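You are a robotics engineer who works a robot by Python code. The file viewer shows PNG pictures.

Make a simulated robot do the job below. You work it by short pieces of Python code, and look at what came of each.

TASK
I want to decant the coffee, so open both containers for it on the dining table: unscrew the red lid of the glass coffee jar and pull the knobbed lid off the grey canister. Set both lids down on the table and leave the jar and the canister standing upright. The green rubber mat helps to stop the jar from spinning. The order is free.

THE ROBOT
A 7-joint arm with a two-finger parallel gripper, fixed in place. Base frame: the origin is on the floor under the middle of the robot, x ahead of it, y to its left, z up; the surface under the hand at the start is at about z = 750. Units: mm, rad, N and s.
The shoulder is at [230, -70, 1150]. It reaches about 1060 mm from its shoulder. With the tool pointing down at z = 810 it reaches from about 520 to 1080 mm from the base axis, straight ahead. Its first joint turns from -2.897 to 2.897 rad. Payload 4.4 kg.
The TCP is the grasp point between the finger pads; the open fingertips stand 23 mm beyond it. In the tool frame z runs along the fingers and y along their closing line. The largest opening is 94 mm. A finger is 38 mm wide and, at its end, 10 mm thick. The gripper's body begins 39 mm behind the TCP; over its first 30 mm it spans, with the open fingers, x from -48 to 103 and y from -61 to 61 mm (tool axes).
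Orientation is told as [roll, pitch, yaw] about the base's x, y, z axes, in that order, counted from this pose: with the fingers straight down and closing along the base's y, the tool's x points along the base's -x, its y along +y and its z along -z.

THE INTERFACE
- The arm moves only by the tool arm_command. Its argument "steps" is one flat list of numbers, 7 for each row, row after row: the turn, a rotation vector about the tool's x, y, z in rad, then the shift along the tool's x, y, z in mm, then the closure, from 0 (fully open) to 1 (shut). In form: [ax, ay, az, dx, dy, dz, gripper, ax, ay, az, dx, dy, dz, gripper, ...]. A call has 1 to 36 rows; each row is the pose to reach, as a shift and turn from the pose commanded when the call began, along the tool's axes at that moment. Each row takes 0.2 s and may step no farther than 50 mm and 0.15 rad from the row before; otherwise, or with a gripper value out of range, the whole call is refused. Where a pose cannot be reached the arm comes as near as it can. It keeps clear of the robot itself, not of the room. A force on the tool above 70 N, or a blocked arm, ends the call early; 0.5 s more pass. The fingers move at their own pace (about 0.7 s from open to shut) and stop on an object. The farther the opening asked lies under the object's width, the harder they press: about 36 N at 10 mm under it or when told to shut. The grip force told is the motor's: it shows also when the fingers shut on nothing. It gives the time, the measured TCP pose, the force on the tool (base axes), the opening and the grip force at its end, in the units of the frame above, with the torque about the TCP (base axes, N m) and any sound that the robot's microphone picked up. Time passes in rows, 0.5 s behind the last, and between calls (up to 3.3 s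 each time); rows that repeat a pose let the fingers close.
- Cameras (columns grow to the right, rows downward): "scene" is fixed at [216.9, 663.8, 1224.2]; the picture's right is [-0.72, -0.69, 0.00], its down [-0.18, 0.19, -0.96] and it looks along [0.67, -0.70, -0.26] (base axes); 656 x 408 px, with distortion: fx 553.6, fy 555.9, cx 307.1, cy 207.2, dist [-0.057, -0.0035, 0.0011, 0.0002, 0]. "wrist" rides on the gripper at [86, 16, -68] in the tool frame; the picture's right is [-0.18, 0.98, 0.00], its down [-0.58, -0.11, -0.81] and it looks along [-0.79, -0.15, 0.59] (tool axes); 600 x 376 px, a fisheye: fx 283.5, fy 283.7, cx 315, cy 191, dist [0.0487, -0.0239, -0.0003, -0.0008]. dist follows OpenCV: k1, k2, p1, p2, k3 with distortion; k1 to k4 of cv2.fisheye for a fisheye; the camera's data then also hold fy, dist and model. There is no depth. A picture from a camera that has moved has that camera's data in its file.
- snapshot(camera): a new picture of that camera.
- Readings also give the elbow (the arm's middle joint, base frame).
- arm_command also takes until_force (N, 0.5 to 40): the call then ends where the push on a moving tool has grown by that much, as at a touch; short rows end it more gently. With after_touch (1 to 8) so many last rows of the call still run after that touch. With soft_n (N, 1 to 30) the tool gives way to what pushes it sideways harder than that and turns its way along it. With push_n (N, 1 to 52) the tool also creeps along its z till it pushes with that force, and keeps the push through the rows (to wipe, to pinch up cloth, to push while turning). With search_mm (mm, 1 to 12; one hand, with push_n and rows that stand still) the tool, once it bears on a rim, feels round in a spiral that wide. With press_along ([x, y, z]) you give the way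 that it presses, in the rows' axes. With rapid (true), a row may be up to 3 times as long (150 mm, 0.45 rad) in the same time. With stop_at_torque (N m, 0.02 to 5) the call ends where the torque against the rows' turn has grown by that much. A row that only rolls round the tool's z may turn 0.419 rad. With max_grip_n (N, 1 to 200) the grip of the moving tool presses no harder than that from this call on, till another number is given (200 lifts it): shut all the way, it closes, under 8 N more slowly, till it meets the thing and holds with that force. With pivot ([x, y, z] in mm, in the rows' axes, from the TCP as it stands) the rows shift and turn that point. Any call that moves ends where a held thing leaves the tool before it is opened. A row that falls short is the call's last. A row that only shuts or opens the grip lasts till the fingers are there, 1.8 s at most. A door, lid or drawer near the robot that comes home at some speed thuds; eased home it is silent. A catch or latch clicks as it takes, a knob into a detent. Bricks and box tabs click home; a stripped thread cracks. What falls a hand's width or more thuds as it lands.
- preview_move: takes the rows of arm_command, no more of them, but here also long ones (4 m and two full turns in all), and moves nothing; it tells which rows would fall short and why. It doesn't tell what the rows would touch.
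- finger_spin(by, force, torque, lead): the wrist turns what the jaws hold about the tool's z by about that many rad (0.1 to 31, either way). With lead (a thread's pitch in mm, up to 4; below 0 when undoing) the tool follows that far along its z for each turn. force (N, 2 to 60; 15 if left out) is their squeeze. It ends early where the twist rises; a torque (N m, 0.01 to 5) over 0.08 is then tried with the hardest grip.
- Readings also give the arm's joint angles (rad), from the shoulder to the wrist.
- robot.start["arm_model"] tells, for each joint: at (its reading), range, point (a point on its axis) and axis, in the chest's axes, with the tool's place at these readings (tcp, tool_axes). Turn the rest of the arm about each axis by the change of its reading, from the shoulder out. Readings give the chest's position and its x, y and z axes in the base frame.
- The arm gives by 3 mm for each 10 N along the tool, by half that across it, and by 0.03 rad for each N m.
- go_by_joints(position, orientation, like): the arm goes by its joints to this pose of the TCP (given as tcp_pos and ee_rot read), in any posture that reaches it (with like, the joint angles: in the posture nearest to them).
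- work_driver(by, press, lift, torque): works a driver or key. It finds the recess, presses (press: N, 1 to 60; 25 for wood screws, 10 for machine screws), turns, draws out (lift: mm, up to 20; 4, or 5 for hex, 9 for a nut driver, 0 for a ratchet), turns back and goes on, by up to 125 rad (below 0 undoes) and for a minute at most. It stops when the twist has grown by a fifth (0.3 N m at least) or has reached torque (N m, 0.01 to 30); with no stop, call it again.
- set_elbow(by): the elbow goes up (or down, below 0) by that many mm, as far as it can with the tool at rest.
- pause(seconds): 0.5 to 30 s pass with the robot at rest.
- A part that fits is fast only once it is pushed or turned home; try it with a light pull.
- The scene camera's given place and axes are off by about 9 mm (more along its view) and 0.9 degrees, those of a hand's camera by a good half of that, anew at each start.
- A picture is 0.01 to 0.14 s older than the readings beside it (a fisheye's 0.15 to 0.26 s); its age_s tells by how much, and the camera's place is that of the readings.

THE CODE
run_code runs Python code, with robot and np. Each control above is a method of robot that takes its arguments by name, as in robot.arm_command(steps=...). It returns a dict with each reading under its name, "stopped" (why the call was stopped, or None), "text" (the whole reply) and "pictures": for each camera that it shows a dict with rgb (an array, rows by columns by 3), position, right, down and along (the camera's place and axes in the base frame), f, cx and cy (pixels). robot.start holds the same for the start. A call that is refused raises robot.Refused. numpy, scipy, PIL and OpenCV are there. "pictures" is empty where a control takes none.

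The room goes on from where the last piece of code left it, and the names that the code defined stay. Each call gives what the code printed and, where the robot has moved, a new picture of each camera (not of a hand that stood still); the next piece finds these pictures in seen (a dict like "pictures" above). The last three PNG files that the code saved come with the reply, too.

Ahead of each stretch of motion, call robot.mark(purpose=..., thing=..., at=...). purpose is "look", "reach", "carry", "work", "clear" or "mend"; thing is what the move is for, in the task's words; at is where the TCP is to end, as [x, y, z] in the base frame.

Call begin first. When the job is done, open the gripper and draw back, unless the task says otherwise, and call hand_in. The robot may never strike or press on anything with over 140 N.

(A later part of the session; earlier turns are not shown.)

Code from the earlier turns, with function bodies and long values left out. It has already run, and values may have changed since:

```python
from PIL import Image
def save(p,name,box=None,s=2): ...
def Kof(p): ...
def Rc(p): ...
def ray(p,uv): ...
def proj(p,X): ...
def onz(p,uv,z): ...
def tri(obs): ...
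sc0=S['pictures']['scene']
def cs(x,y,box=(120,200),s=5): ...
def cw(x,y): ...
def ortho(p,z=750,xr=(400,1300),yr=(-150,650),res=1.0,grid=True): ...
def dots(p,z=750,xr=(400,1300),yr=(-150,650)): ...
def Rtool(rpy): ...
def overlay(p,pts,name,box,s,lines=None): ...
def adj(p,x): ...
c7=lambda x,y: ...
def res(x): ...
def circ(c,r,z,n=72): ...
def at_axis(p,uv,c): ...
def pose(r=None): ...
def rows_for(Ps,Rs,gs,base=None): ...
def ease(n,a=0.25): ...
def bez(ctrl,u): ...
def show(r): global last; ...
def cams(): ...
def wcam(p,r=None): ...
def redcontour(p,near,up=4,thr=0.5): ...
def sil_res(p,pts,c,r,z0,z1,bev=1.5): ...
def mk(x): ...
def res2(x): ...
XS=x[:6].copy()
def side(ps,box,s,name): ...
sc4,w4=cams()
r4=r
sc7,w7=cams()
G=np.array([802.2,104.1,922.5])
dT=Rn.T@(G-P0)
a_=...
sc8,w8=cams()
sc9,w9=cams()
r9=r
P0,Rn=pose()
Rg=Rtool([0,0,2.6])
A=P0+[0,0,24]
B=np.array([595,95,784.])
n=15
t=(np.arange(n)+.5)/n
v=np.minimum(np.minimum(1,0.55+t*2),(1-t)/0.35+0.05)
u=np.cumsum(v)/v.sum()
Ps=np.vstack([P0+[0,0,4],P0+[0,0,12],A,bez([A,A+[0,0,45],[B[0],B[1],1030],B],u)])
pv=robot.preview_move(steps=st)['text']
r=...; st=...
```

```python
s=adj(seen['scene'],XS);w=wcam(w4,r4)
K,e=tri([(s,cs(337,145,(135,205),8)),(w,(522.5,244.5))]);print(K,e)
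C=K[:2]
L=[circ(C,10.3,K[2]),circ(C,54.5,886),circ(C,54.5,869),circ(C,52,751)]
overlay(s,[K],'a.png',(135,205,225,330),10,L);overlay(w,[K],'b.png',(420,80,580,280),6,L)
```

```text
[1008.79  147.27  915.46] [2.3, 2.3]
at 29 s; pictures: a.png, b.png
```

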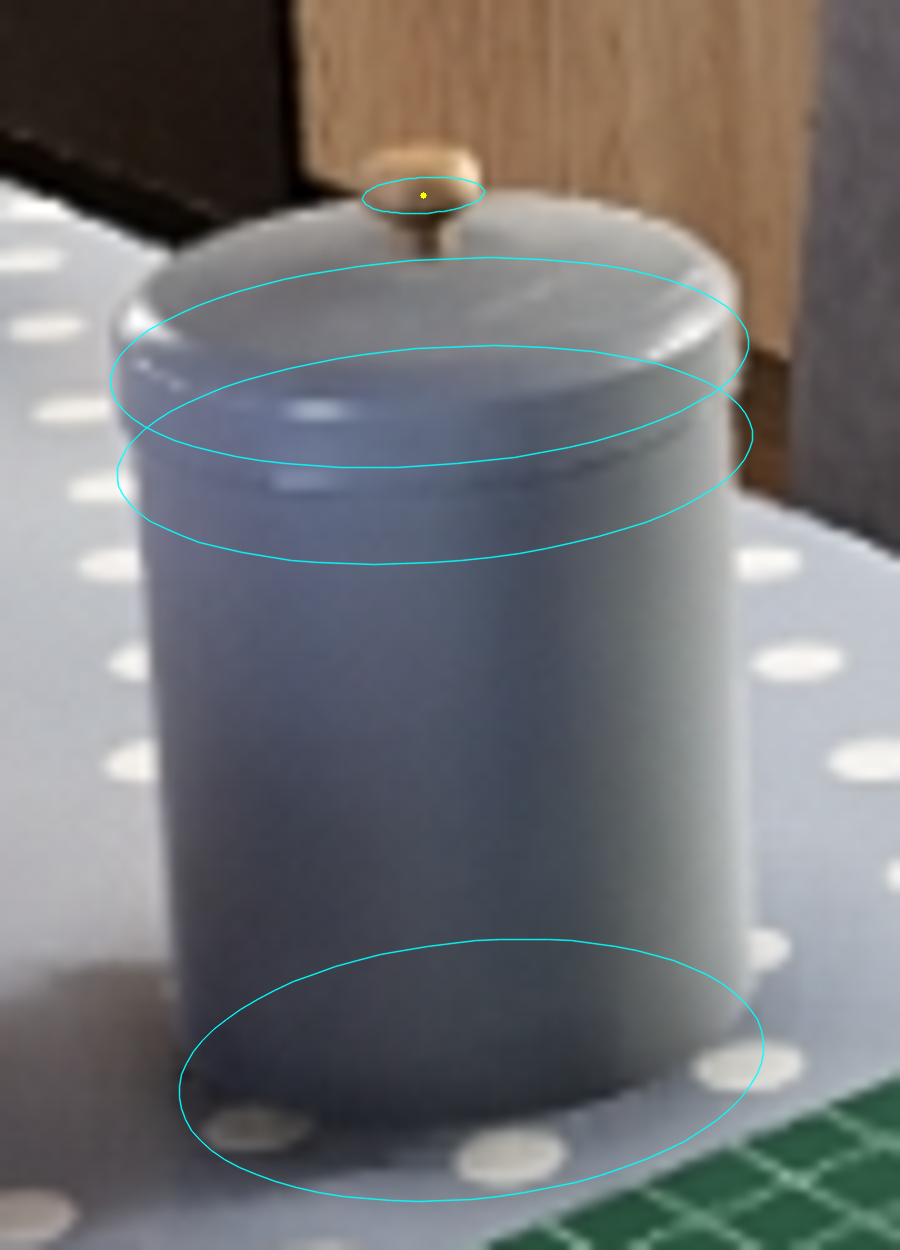

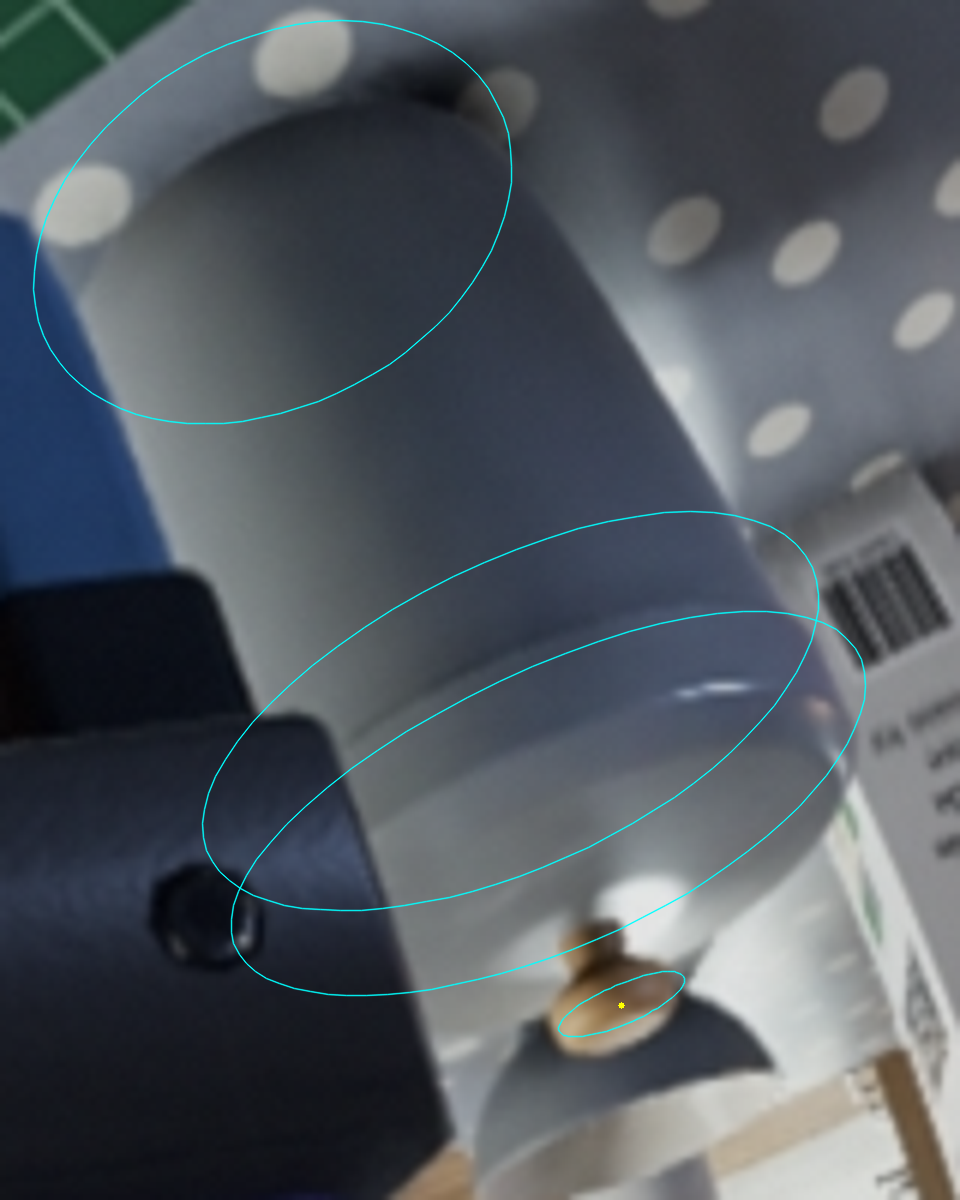

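```python
C=np.array([1035,130.])
overlay(s,None,'a.png',(135,205,225,330),8,[circ(C,10.3,910),circ(C,54.5,888),circ(C,54.5,871),circ(C,52,751)])
P0,Rn=pose()
A=P0+[0,0,36];B=np.array([C[0],C[1],962.])
n=19;t=(np.arange(n)+.5)/n;v=np.minimum(np.minimum(1,0.7+t*2),(1-t)/0.3+0.05);u=np.cumsum(v)/v.sum()
Ps=np.vstack([P0,P0+[0,0,4],P0+[0,0,16],A,bez([A,A+[0,0,230],[720,105,1050],[B[0],B[1],1040],B],u)])
gs=[0.12]*4+[0.12]*6+list(np.linspace(0.12,0.45,7))+[0.45]*6
print(Ps.round())
st=rows_for(Ps,[Rn]+[Rg]*(len(Ps)-1),gs)
pv=robot.preview_move(steps=st)['text'];print(pv)
print(robot.preview_move(steps=rows_for([B,[C[0],C[1],915]],[Rg]*2,[0.45]*2))['text'])
```

```text
[[ 596.   95.  776.]
 [ 596.   95.  780.]
 [ 596.   95.  792.]
 [ 596.   95.  812.]
 [ 597.   95.  840.]
 [ 600.   95.  872.]
 [ 608.   96.  907.]
 [ 623.   97.  941.]
 [ 645.   99.  971.]
 [ 674.  101.  994.]
 [ 708.  104. 1009.]
 [ 744.  107. 1019.]
 [ 781.  110. 1025.]
 [ 818.  113. 1028.]
 [ 855.  116. 1028.]
 [ 892.  119. 1025.]
 [ 929.  122. 1020.]
 [ 965.  124. 1012.]
 [ 995.  127. 1002.]
 [1017.  129.  990.]
 [1030.  130.  978.]
 [1034.  130.  967.]
 [1035.  130.  962.]]
every row is in reach
every row is in reach
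at 29 s; pictures: scene, wrist, a.png
```

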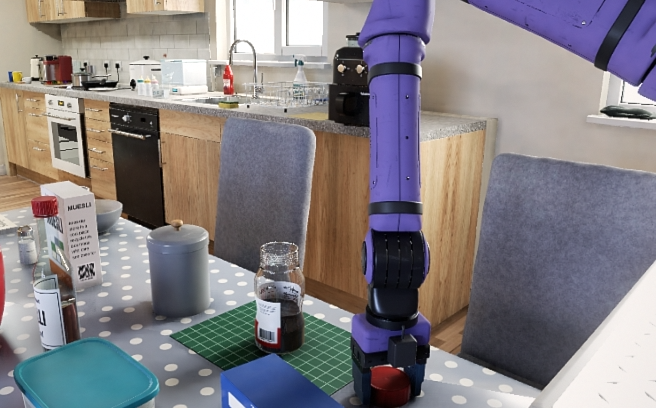

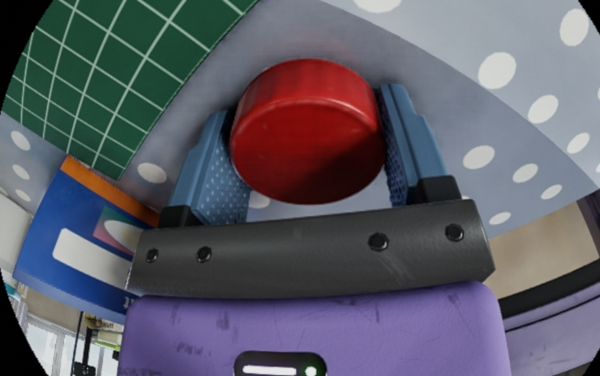

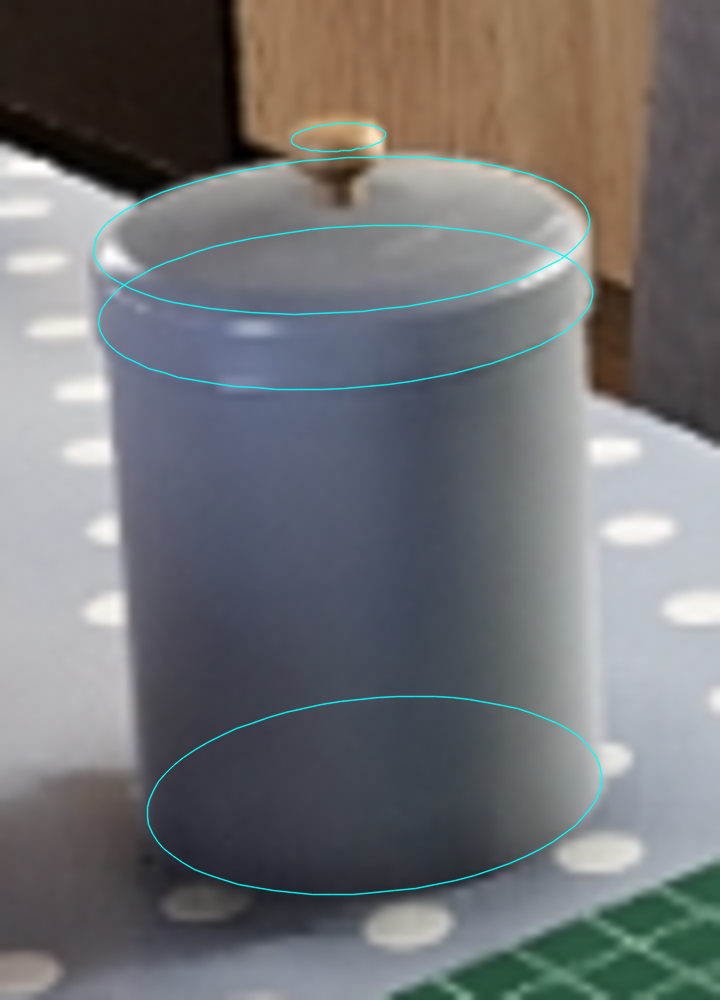

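```python
robot.mark(purpose="clear",thing="red lid of the glass coffee jar",at=[596,95,812])
r=robot.arm_command(steps=rows_for(Ps[:4],[Rn]*4,gs[:4]));show(r)
if not r['stopped'] and r['grip_width']>75:
    robot.mark(purpose="reach",thing="knobbed lid of the grey canister",at=[1035,130,921])
    r=robot.arm_command(steps=rows_for(Ps[4:],[Rg]*(len(Ps)-4),gs[4:],base=(Ps[3],Rn)));show(r)
sc10,w10=cams();r10=r
s=adj(sc10,XS);w=wcam(w10,r10);P,R=pose()
L=[circ(C,10.3,908),circ(C,54.5,886),circ(C,54.5,871)]
overlay(s,None,'a.png',(125,150,235,270),8,L);overlay(w,None,'b.png',(170,0,450,220),5,L)
```

```text
t: 30.4
tcp_pos: [594.0, 95.1, 812.2]
ee_rot: [-0.002, -0.002, 2.599]
contact_force: [0.7, -1.1, 0.5]
moment: [0.0, -0.02, 0.0]
grip_width: 83.0
grasp_force: 0.1
joint angles: [-0.136, 0.939, 0.311, 2.32, -1.925, 0.267, -0.339]
elbow: [626.4, -2.8, 1394.2]
joints allow a turn about the tool's z of: [3.665, -3.665]
chest position: [231.3, 0.1, 1148.6]
chest axes: [[1.0, -0.0001, -0.0014], [0.0001, 1.0, 0.0], [0.0014, 0.0, 1.0]]
stopped: None
t: 34.5
tcp_pos: [1033.6, 131.2, 962.8]
ee_rot: [-0.004, 0.003, 2.602]
contact_force: [0.8, -0.6, 0.1]
moment: [0.04, 0.01, -0.01]
grip_width: 51.9
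grasp_force: 0.0
joint angles: [0.038, 1.25, 0.728, 0.922, -0.749, 1.182, -2.033]
elbow: [682.7, -62.0, 1263.3]
joints allow a turn about the tool's z of: [5.585, -1.047]
chest position: [231.7, 0.1, 1148.5]
chest axes: [[1.0, 0.0, -0.0018], [0.0, 1.0, 0.0], [0.0018, 0.0, 1.0]]
stopped: None
at 35 s; pictures: scene, wrist, a.png, b.png
```

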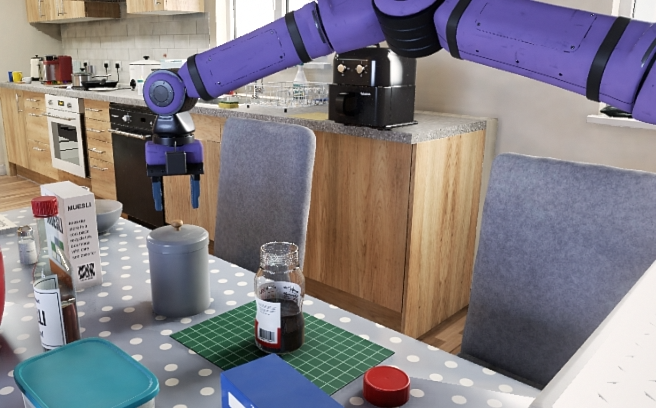

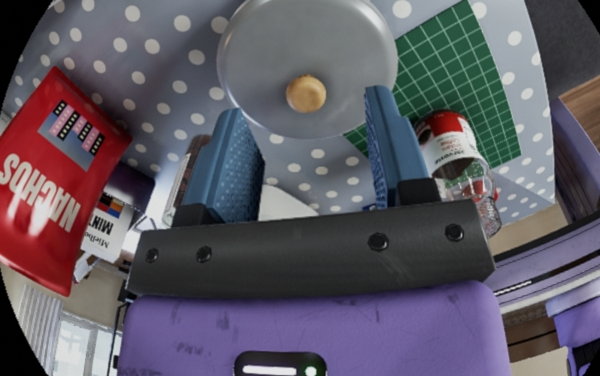

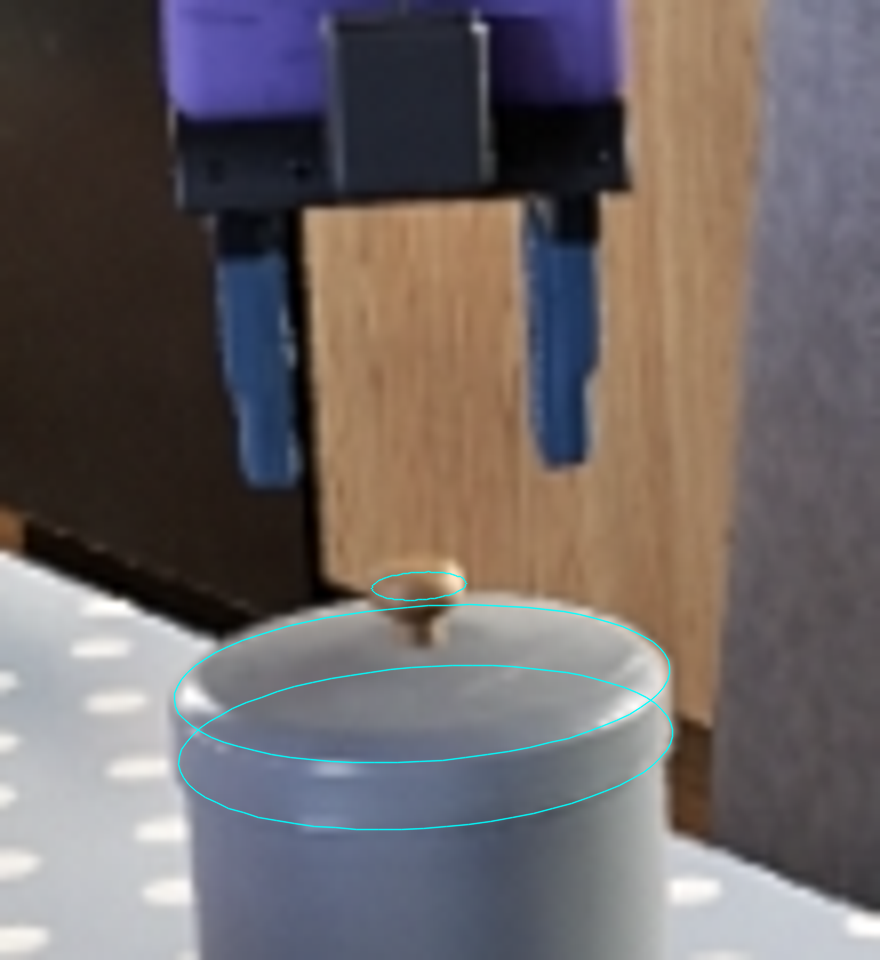

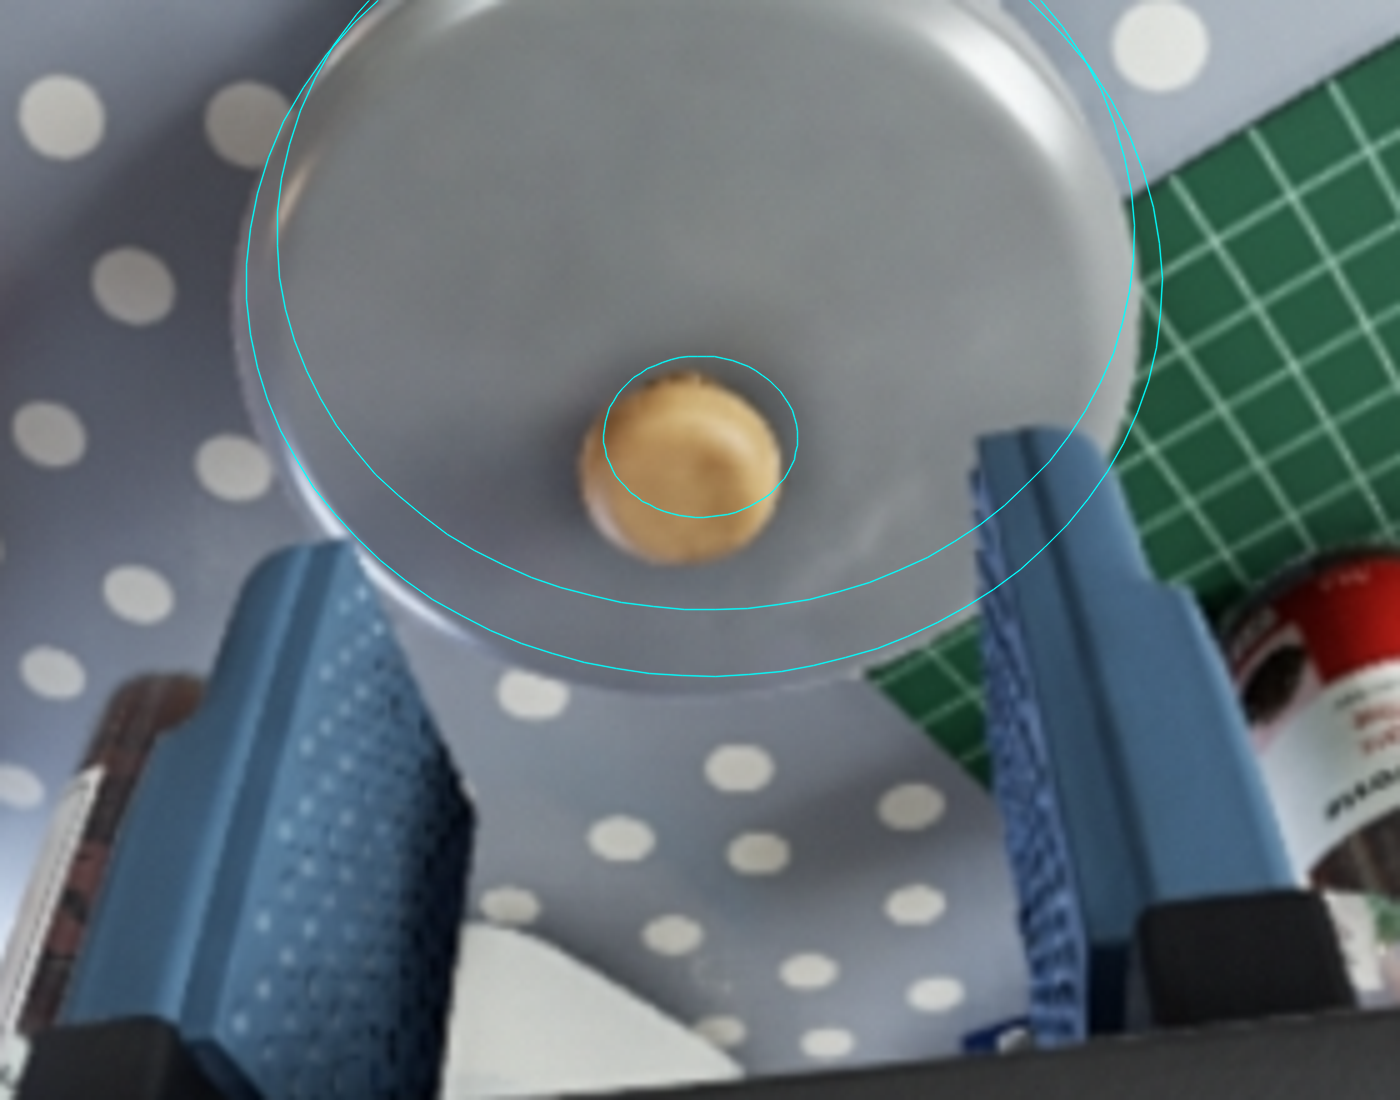

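```python
K,e=tri([(s,cs(417,587,(125,150),8)),(w,cs(681,470,(170,0),5))]);print(K,e,'in tool',R.T@(K-P))
for n,q in dict(top=(416,562),headbot=(421,618),stembase=(423,641),tipL=(272,478),tipR=(562,455),skirtL=(178,762),skirtR=(673,732)).items(): print(n,np.array(at_axis(s,cs(*q,(125,150),8),K)))
print('tcp tip proj',np.array(at_axis(s,proj(s,P+R@[0,0,23]),K)))
Image.fromarray(np.hstack([ortho(wcam(w9,r9),750.5,(600,1200),(-100,500),.75),ortho(w,750.5,(600,1200),(-100,500),.75)])).save('a.png')
```

```text
[1033.19  132.91  908.74] [1.1, 1.1] in tool [-1.39 -1.04 54.06]
top [914.4   -1.17]
headbot [901.37  -1.58]
stembase [895.99  -1.74]
tipL [935.72  28.71]
tipR [937.45 -34.12]
skirtL [872.49  52.93]
skirtR [871.81 -56.02]
tcp tip proj [940.17  -1.12]
at 35 s; pictures: a.png
```

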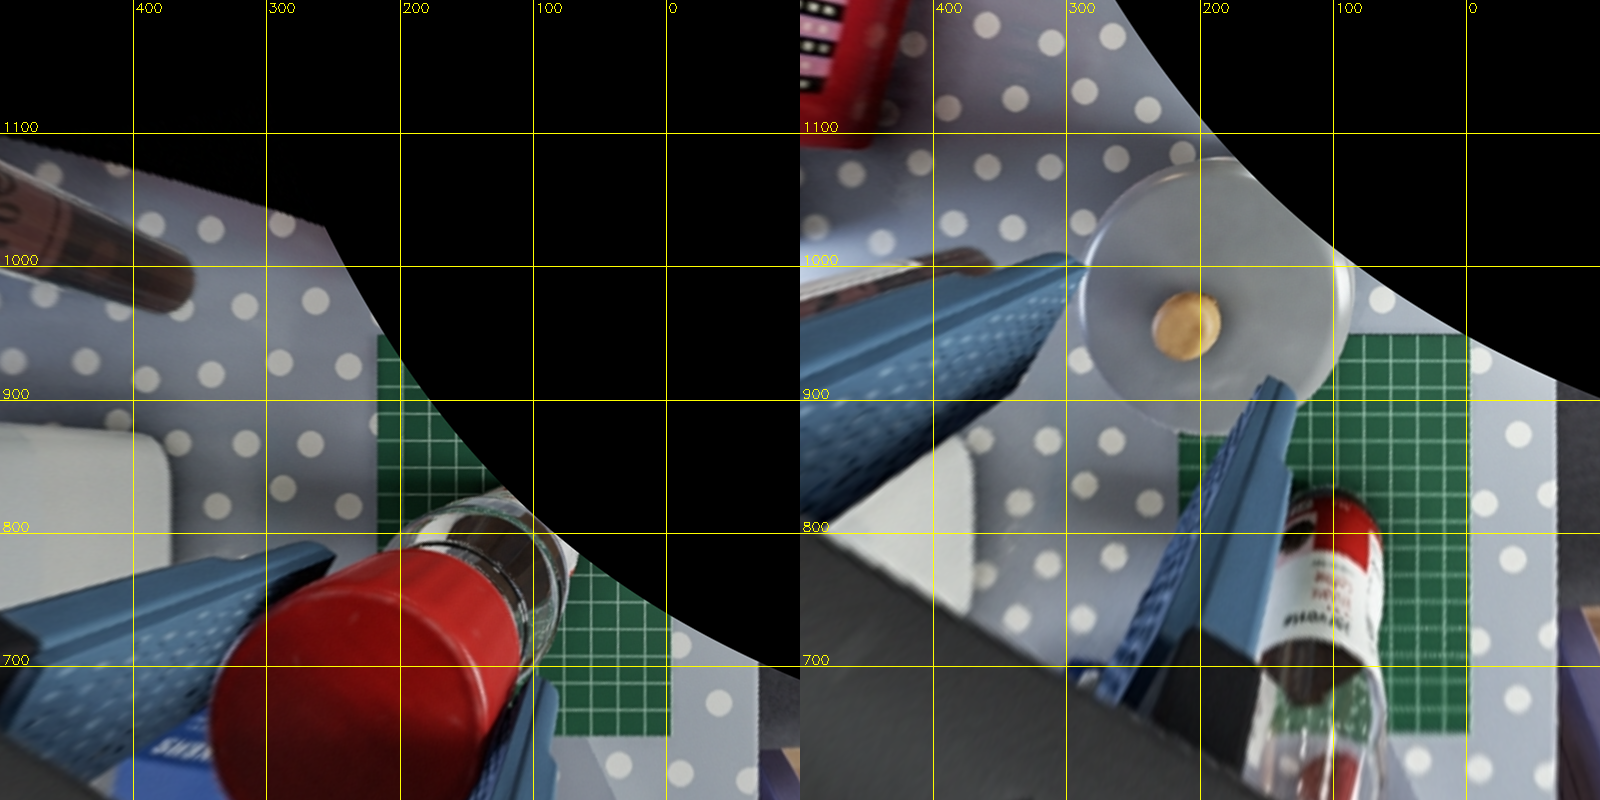

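```python
robot.mark(purpose="reach",thing="knobbed lid of the grey canister",at=[1033,133,922.5])
dT=np.array([-1.4,-1.7,40.3]);st=[]
for k,g in zip(ease(5,0.35),np.linspace(0.48,0.6,5)): st+=[0,0,0]+list(dT*k)+[g]
for i in range(3): st+=[0,0,0]+list(dT)+[1]
r=robot.arm_command(steps=[float(v) for v in st]);show(r)
sc11,w11=cams();r11=r
save(sc11,'a.png',(125,170,235,330),7)
```

```text
t: 36.8
tcp_pos: [1035.2, 132.2, 921.1]
ee_rot: [-0.003, -0.001, 2.603]
contact_force: [0.1, 0.5, 0.5]
mean force: [0.17, 0.26, 0.1]
moment: [0.02, 0.02, 0.02]
grip_width: 19.5
grasp_force: 36.4
joint angles: [0.024, 1.302, 0.709, 0.904, -0.756, 1.143, -2.033]
elbow: [690.5, -54.5, 1245.2]
joints allow a turn about the tool's z of: [5.585, -1.047]
chest position: [231.7, 0.1, 1148.5]
chest axes: [[1.0, 0.0, -0.0018], [0.0, 1.0, 0.0], [0.0018, 0.0, 1.0]]
heard: pop
stopped: None
at 37 s; pictures: scene, wrist, a.png
```

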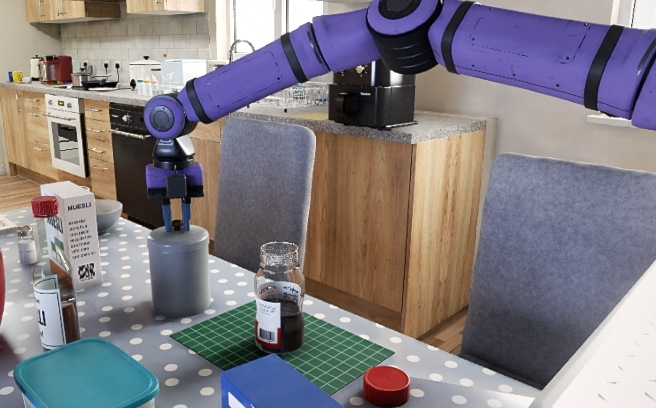

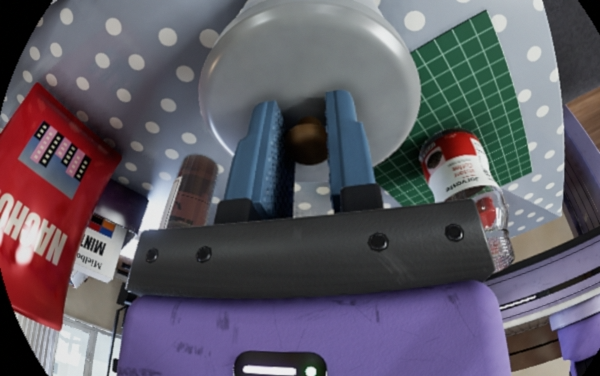

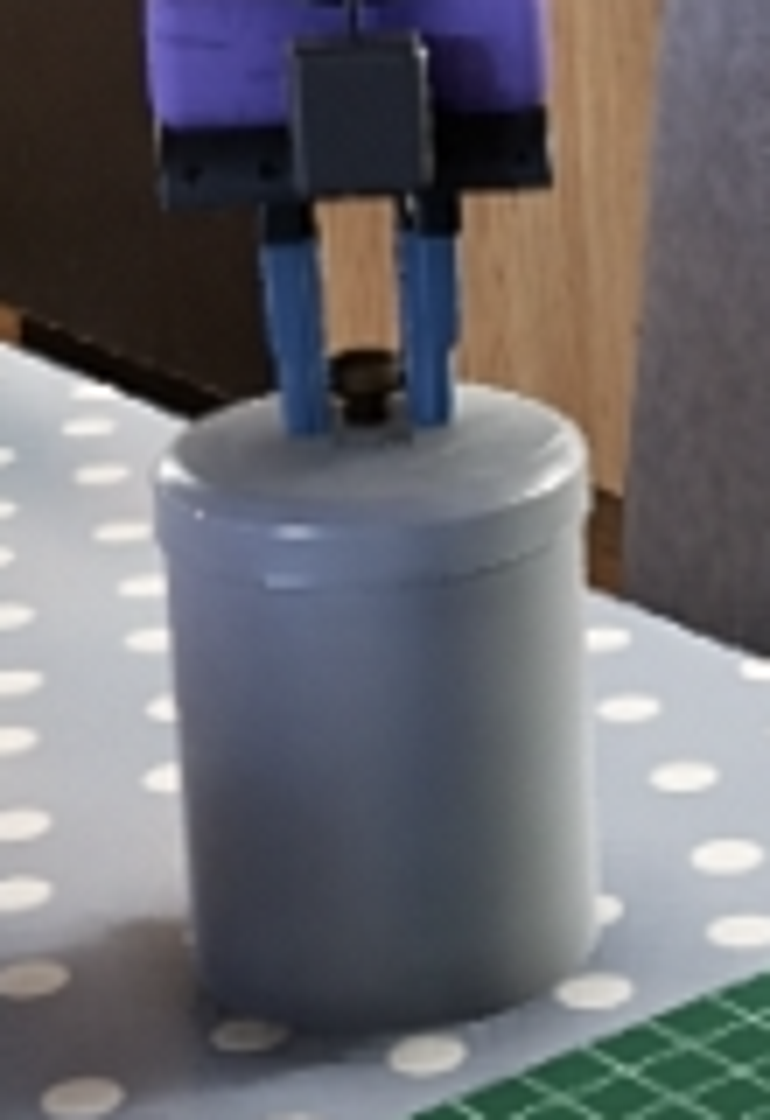

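```python
robot.mark(purpose="work",thing="knobbed lid of the grey canister",at=[1035,132,933])
st=[]
for z_ in [-1.5,-4,-8,-12]: st+=[0,0,0,0,0,z_,1]
r=robot.arm_command(steps=st);show(r)
sc12,w12=cams();r12=r
side([sc11,sc12],(125,170,235,330),7,'a.png');side([w11,w12],(180,0,440,200),3,'b.png')
```

```text
t: 38.0
tcp_pos: [1033.3, 132.2, 934.2]
ee_rot: [-0.003, -0.001, 2.603]
contact_force: [-0.9, -0.7, 0.2]
moment: [0.01, 0.03, -0.02]
grip_width: 19.5
grasp_force: 35.9
joint angles: [0.028, 1.283, 0.71, 0.913, -0.749, 1.154, -2.033]
elbow: [687.9, -56.9, 1251.5]
joints allow a turn about the tool's z of: [5.585, -1.047]
chest position: [231.7, 0.1, 1148.5]
chest axes: [[1.0, 0.0, -0.0018], [0.0, 1.0, 0.0], [0.0018, 0.0, 1.0]]
stopped: None
at 38 s; pictures: scene, wrist, a.png, b.png
```

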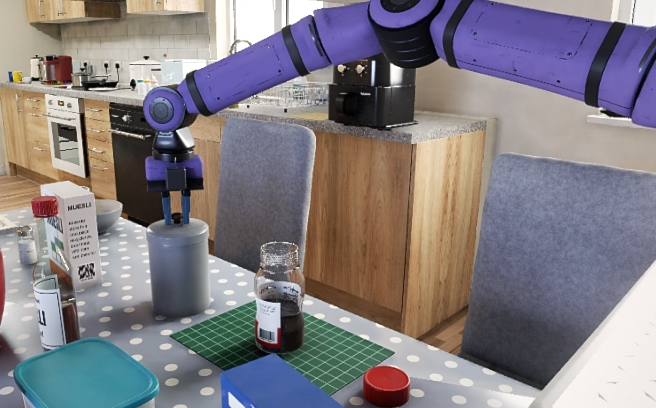

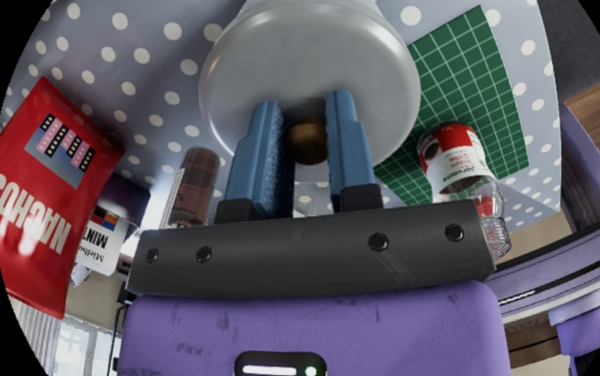

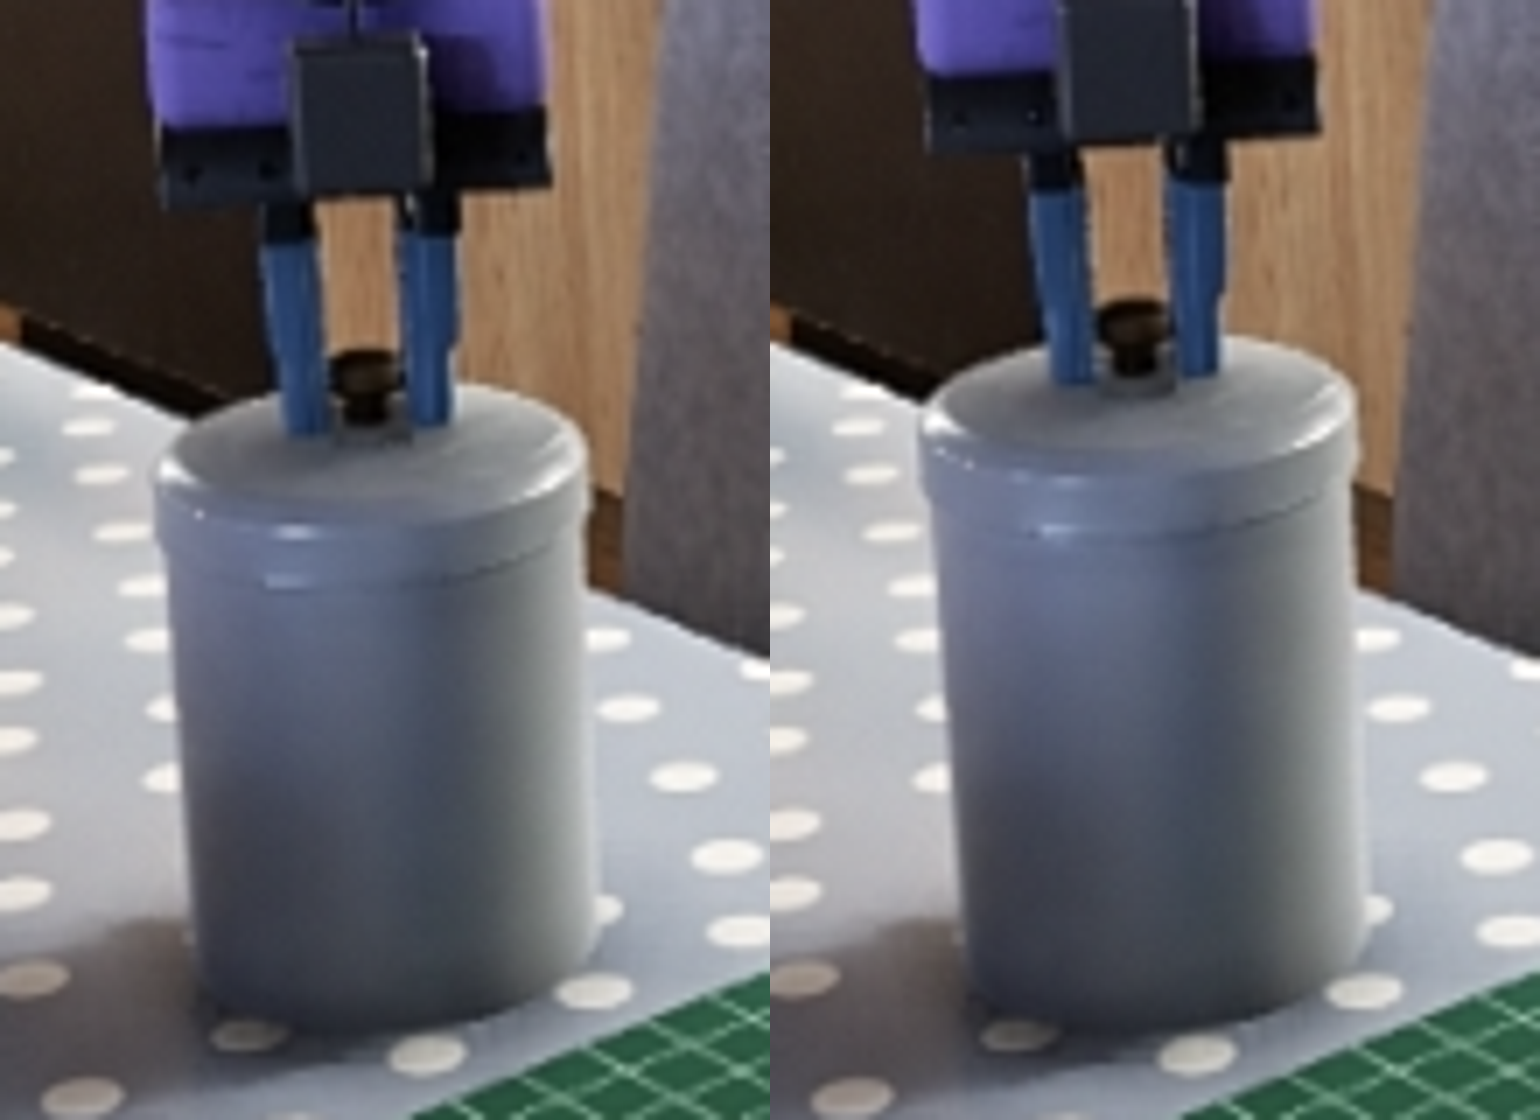

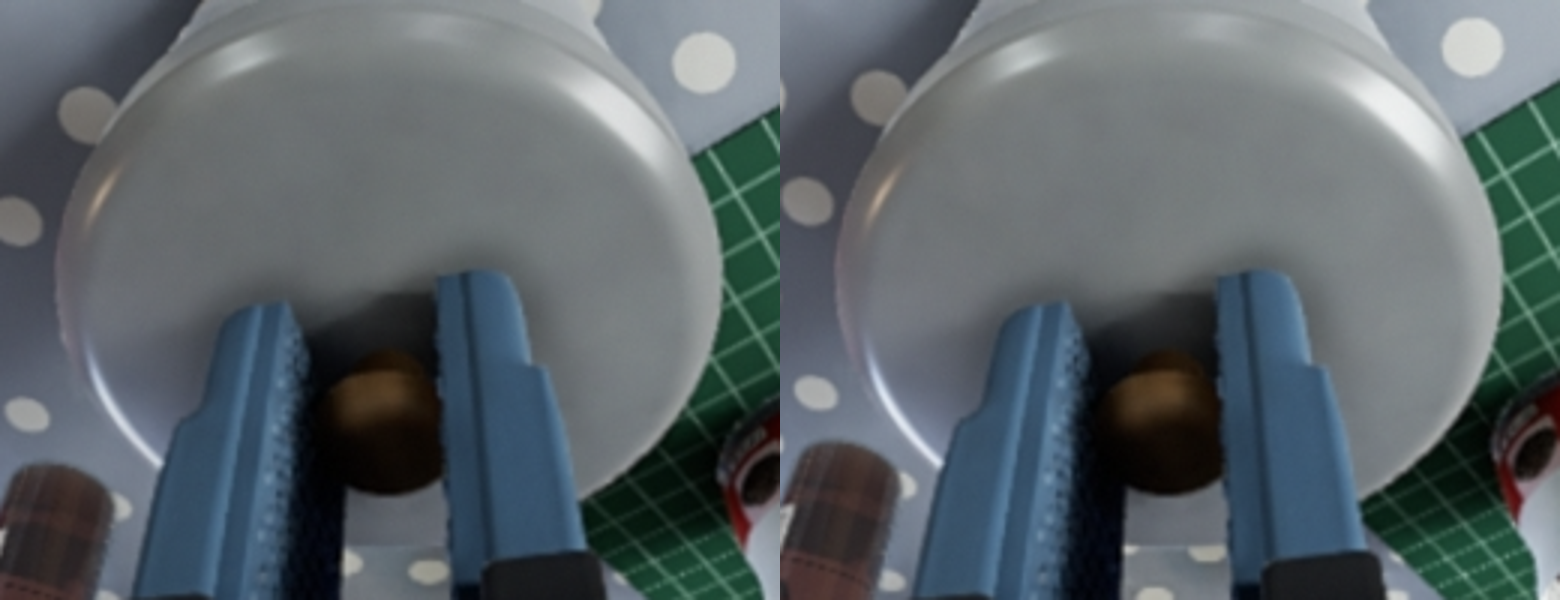

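```python
P0,Rn=pose();P0=np.array([1034,132.2,933.8])
A=P0+[0,0,16];B=np.array([880,291,810.])
n=14;t=(np.arange(n)+.5)/n;v=np.minimum(np.minimum(1,0.5+t*2),(1-t)/0.35+0.05);u=np.cumsum(v)/v.sum()
Ps=np.vstack([P0+[0,0,6],A,bez([A,A+[0,0,40],[B[0],B[1],1040],B],u)])
print(np.c_[Ps,np.linalg.norm(Ps[:,:2]-P0[:2],axis=1)-108,Ps[:,2]-50-888].round())
st=rows_for(Ps,[Rg]*len(Ps),[1]*len(Ps),base=(P0,Rn))
pv=robot.preview_move(steps=st)['text'];print(pv)
if 'every row is in reach' in pv:
    robot.mark(purpose="carry",thing="knobbed lid of the grey canister",at=[880,291,800])
    r=robot.arm_command(steps=st);show(r)
    if not r['stopped'] and r['grip_width']>15:
        st=[]
        for z_ in np.arange(2.5,21,2.5): st+=[0,0,0,0,0,float(z_),1]
        r=robot.arm_command(steps=st,until_force=3);show(r)
sc13,w13=cams();r13=r
save(sc13,'a.png',(20,240,260,408),6)
```

```text
[[1034.  132.  940. -108.    2.]
 [1034.  132.  950. -108.   12.]
 [1027.  139.  965.  -99.   27.]
 [1014.  153.  975.  -79.   37.]
 [ 995.  172.  982.  -53.   44.]
 [ 974.  195.  984.  -21.   46.]
 [ 952.  217.  979.   10.   41.]
 [ 931.  238.  968.   39.   30.]
 [ 914.  256.  950.   65.   12.]
 [ 900.  271.  925.   85.  -13.]
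 [ 890.  281.  897.   99.  -41.]
 [ 884.  287.  868.  108.  -70.]
 [ 881.  290.  844.  111.  -94.]
 [ 880.  291.  826.  113. -112.]
 [ 880.  291.  815.  113. -123.]
 [ 880.  291.  810.  113. -128.]]
every row is in reach
t: 41.6
tcp_pos: [878.3, 291.4, 811.7]
ee_rot: [-0.002, 0.007, 2.602]
contact_force: [0.4, -0.8, -0.5]
moment: [0.0, 0.06, 0.02]
grip_width: 19.5
grasp_force: 36.1
joint angles: [-0.168, 1.293, 0.628, 1.274, -0.866, 0.843, -1.58]
elbow: [678.2, 31.7, 1246.0]
joints allow a turn about the tool's z of: [5.585, -1.571]
chest position: [232.3, -0.3, 1148.0]
chest axes: [[1.0, 0.0, -0.0017], [0.0, 1.0, -0.0003], [0.0017, 0.0003, 1.0]]
stopped: None
t: 43.3
tcp_pos: [879.4, 291.9, 799.9]
ee_rot: [0.0, 0.007, 2.602]
contact_force: [0.3, -1.1, -1.3]
moment: [-0.04, -0.05, -0.05]
grip_width: 19.5
grasp_force: 35.9
joint angles: [-0.171, 1.311, 0.62, 1.262, -0.869, 0.834, -1.581]
elbow: [680.4, 32.3, 1237.7]
joints allow a turn about the tool's z of: [5.585, -1.571]
chest position: [232.3, -0.3, 1148.0]
chest axes: [[1.0, 0.0, -0.0017], [0.0, 1.0, -0.0003], [0.0017, 0.0003, 1.0]]
stopped in row 6: the force on the tool changed by as much as was asked; the commanded pose now lies on the row's line, as far along as the tool got
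stopped: stopped in row 6: the force on the tool changed by as much as was asked; the commanded pose now lies on the row's line, as far along as the tool got
at 43 s; pictures: scene, wrist, a.png
```

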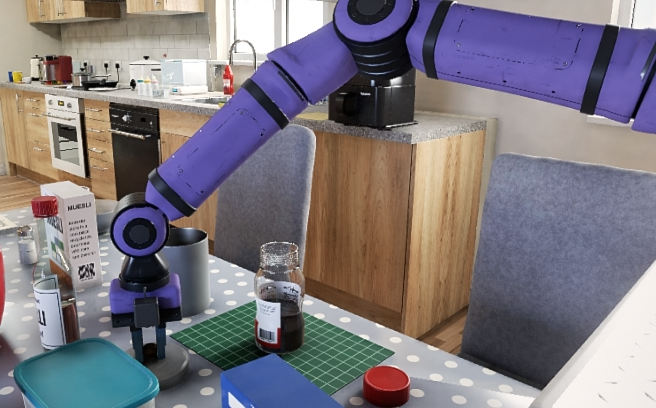

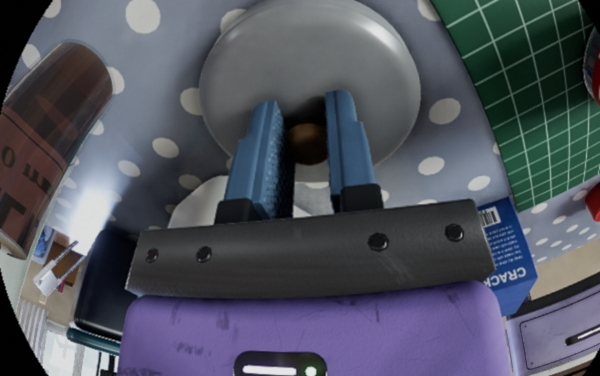

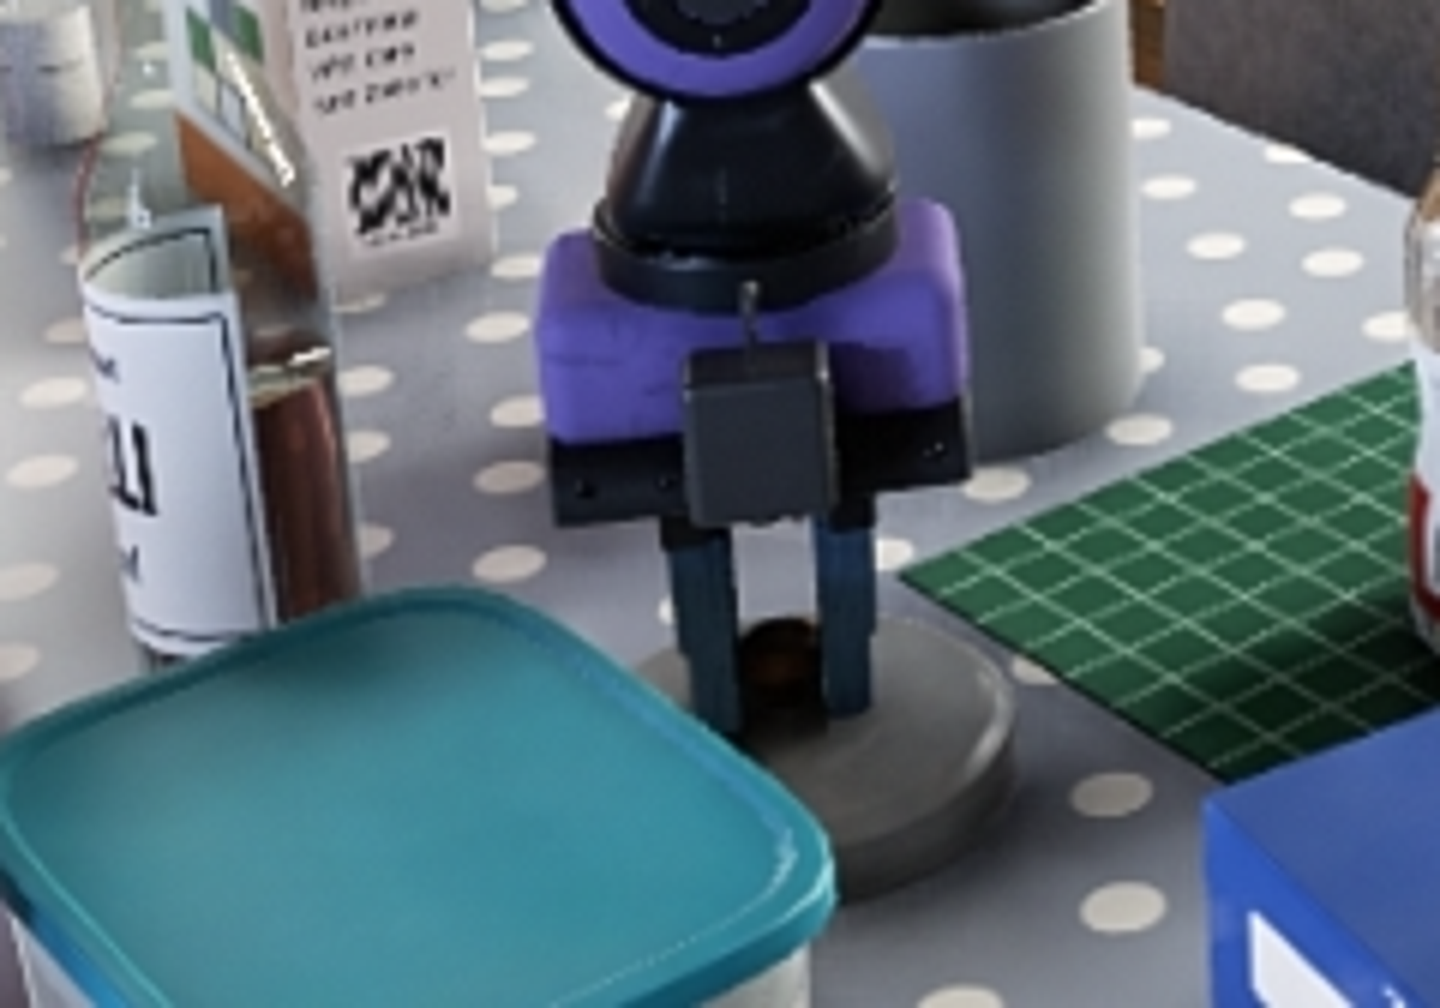

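```python
P0,Rn=pose();A=P0+[0,0,34];B=np.array([810,275,1050.])
n=8;t=(np.arange(n)+.5)/n;v=np.minimum(np.minimum(1,0.7+t*2),(1-t)/0.4+0.05);u=np.cumsum(v)/v.sum()
Ps=np.vstack([P0,P0+[0,0,4],P0+[0,0,15],A,bez([A,A+[0,0,120],B],u)])
robot.mark(purpose="clear",thing="knobbed lid of the grey canister",at=list(B))
r=robot.arm_command(steps=rows_for(Ps,[Rn]*len(Ps),[0.55]*5+[0.3]+[0]*6));show(r)
sc14,w14=cams()
ims=[np.array(Image.fromarray(p['rgb']).crop((0,170,480,408)).resize((1440,714),Image.BICUBIC)) for p in (sc0,sc14)]
Image.fromarray(np.vstack(ims)).save('a.png')
```

```text
t: 46.4
tcp_pos: [810.8, 273.6, 1051.6]
ee_rot: [0.001, 0.008, 2.604]
contact_force: [0.8, 1.0, 0.7]
moment: [0.01, -0.04, 0.02]
grip_width: 93.7
grasp_force: 0.0
joint angles: [-0.035, 0.864, 0.787, 1.588, -0.709, 0.99, -1.552]
elbow: [602.6, -26.9, 1430.4]
joints allow a turn about the tool's z of: [5.76, -1.745]
chest position: [232.2, -0.4, 1148.1]
chest axes: [[1.0, 0.0, -0.0015], [0.0, 1.0, -0.0001], [0.0015, 0.0001, 1.0]]
stopped: None
at 46 s; pictures: scene, wrist, a.png
```

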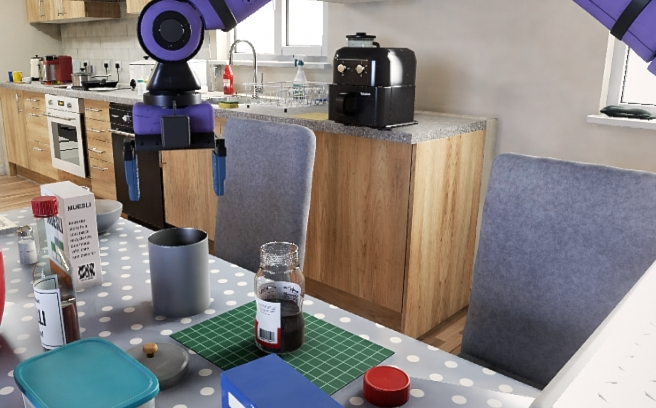

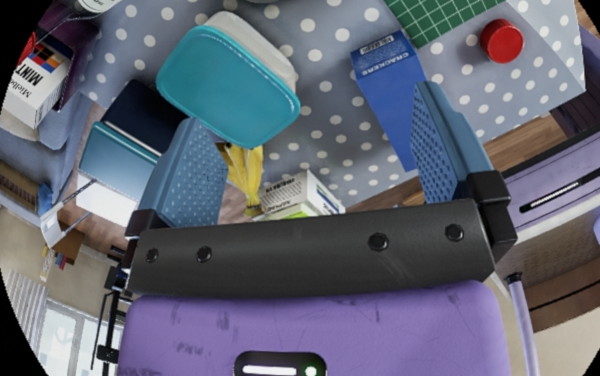

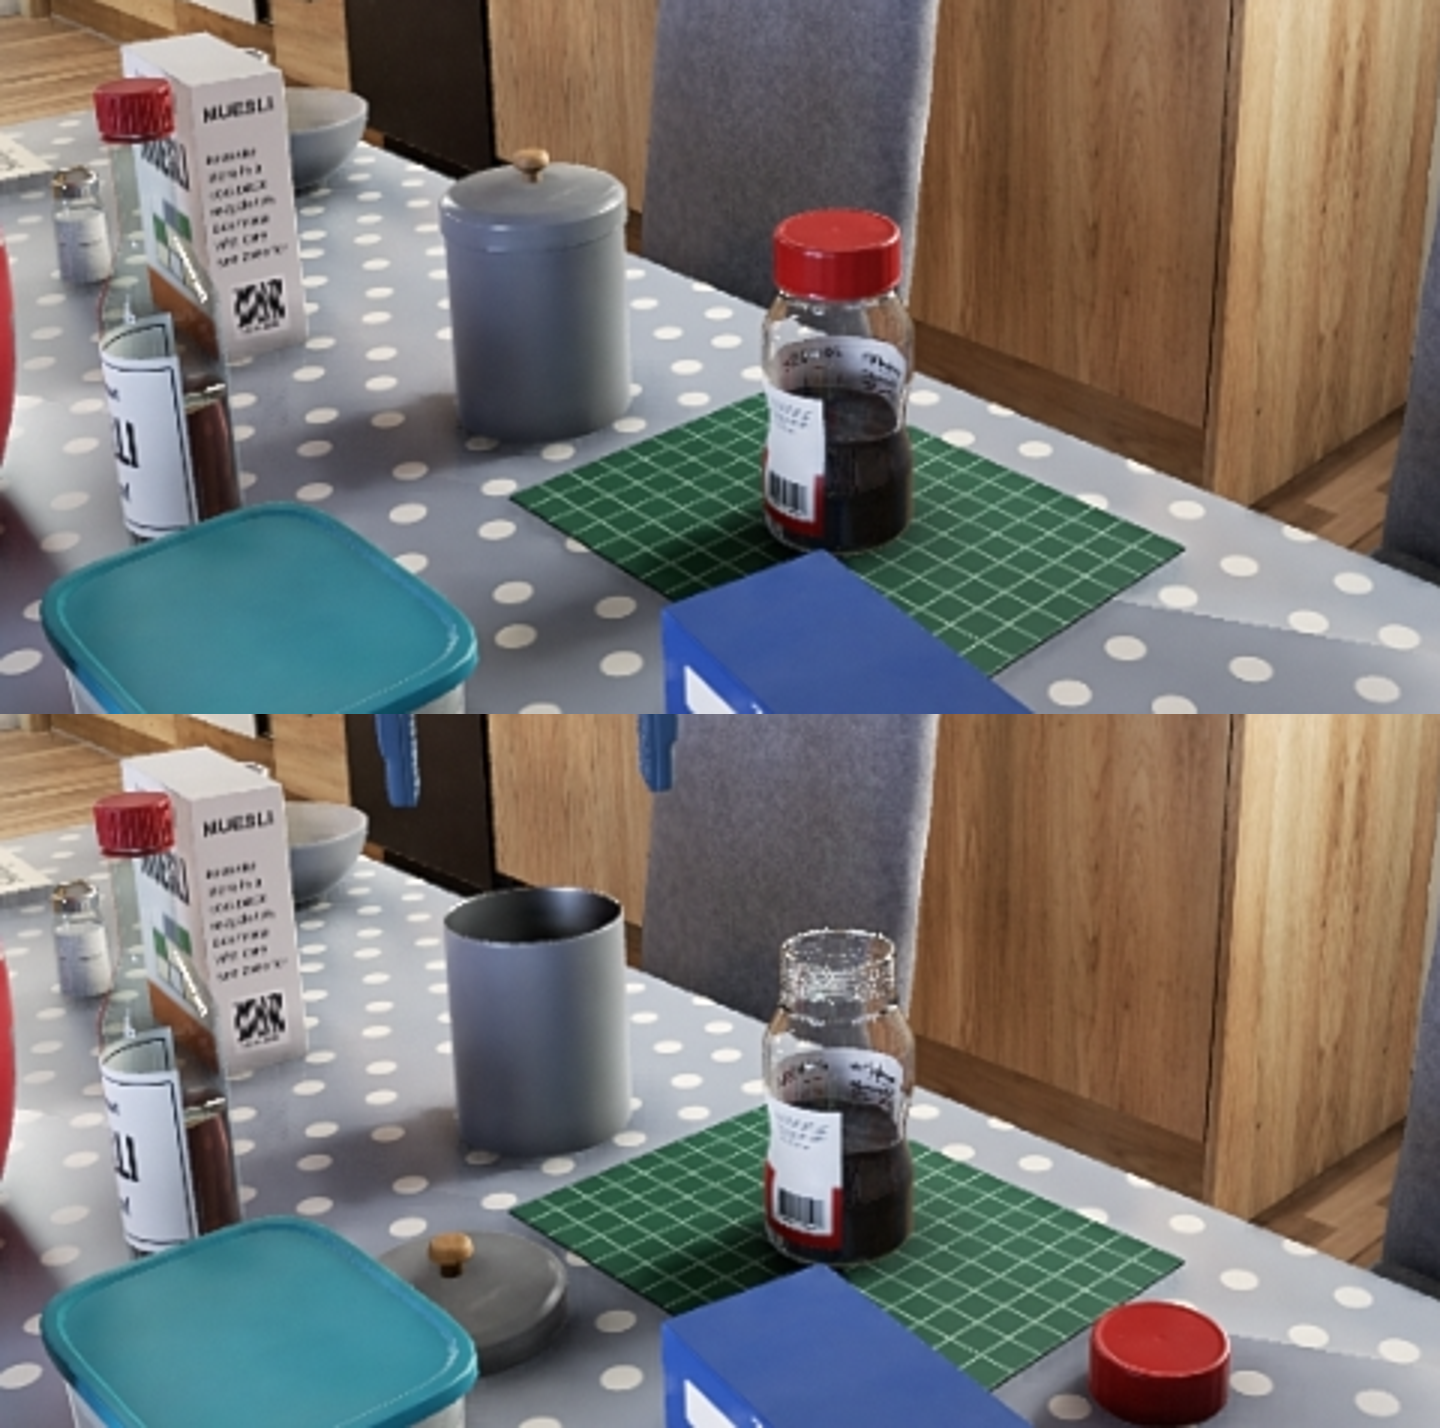

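Request:
hand_in()

```text
Handed in.
```

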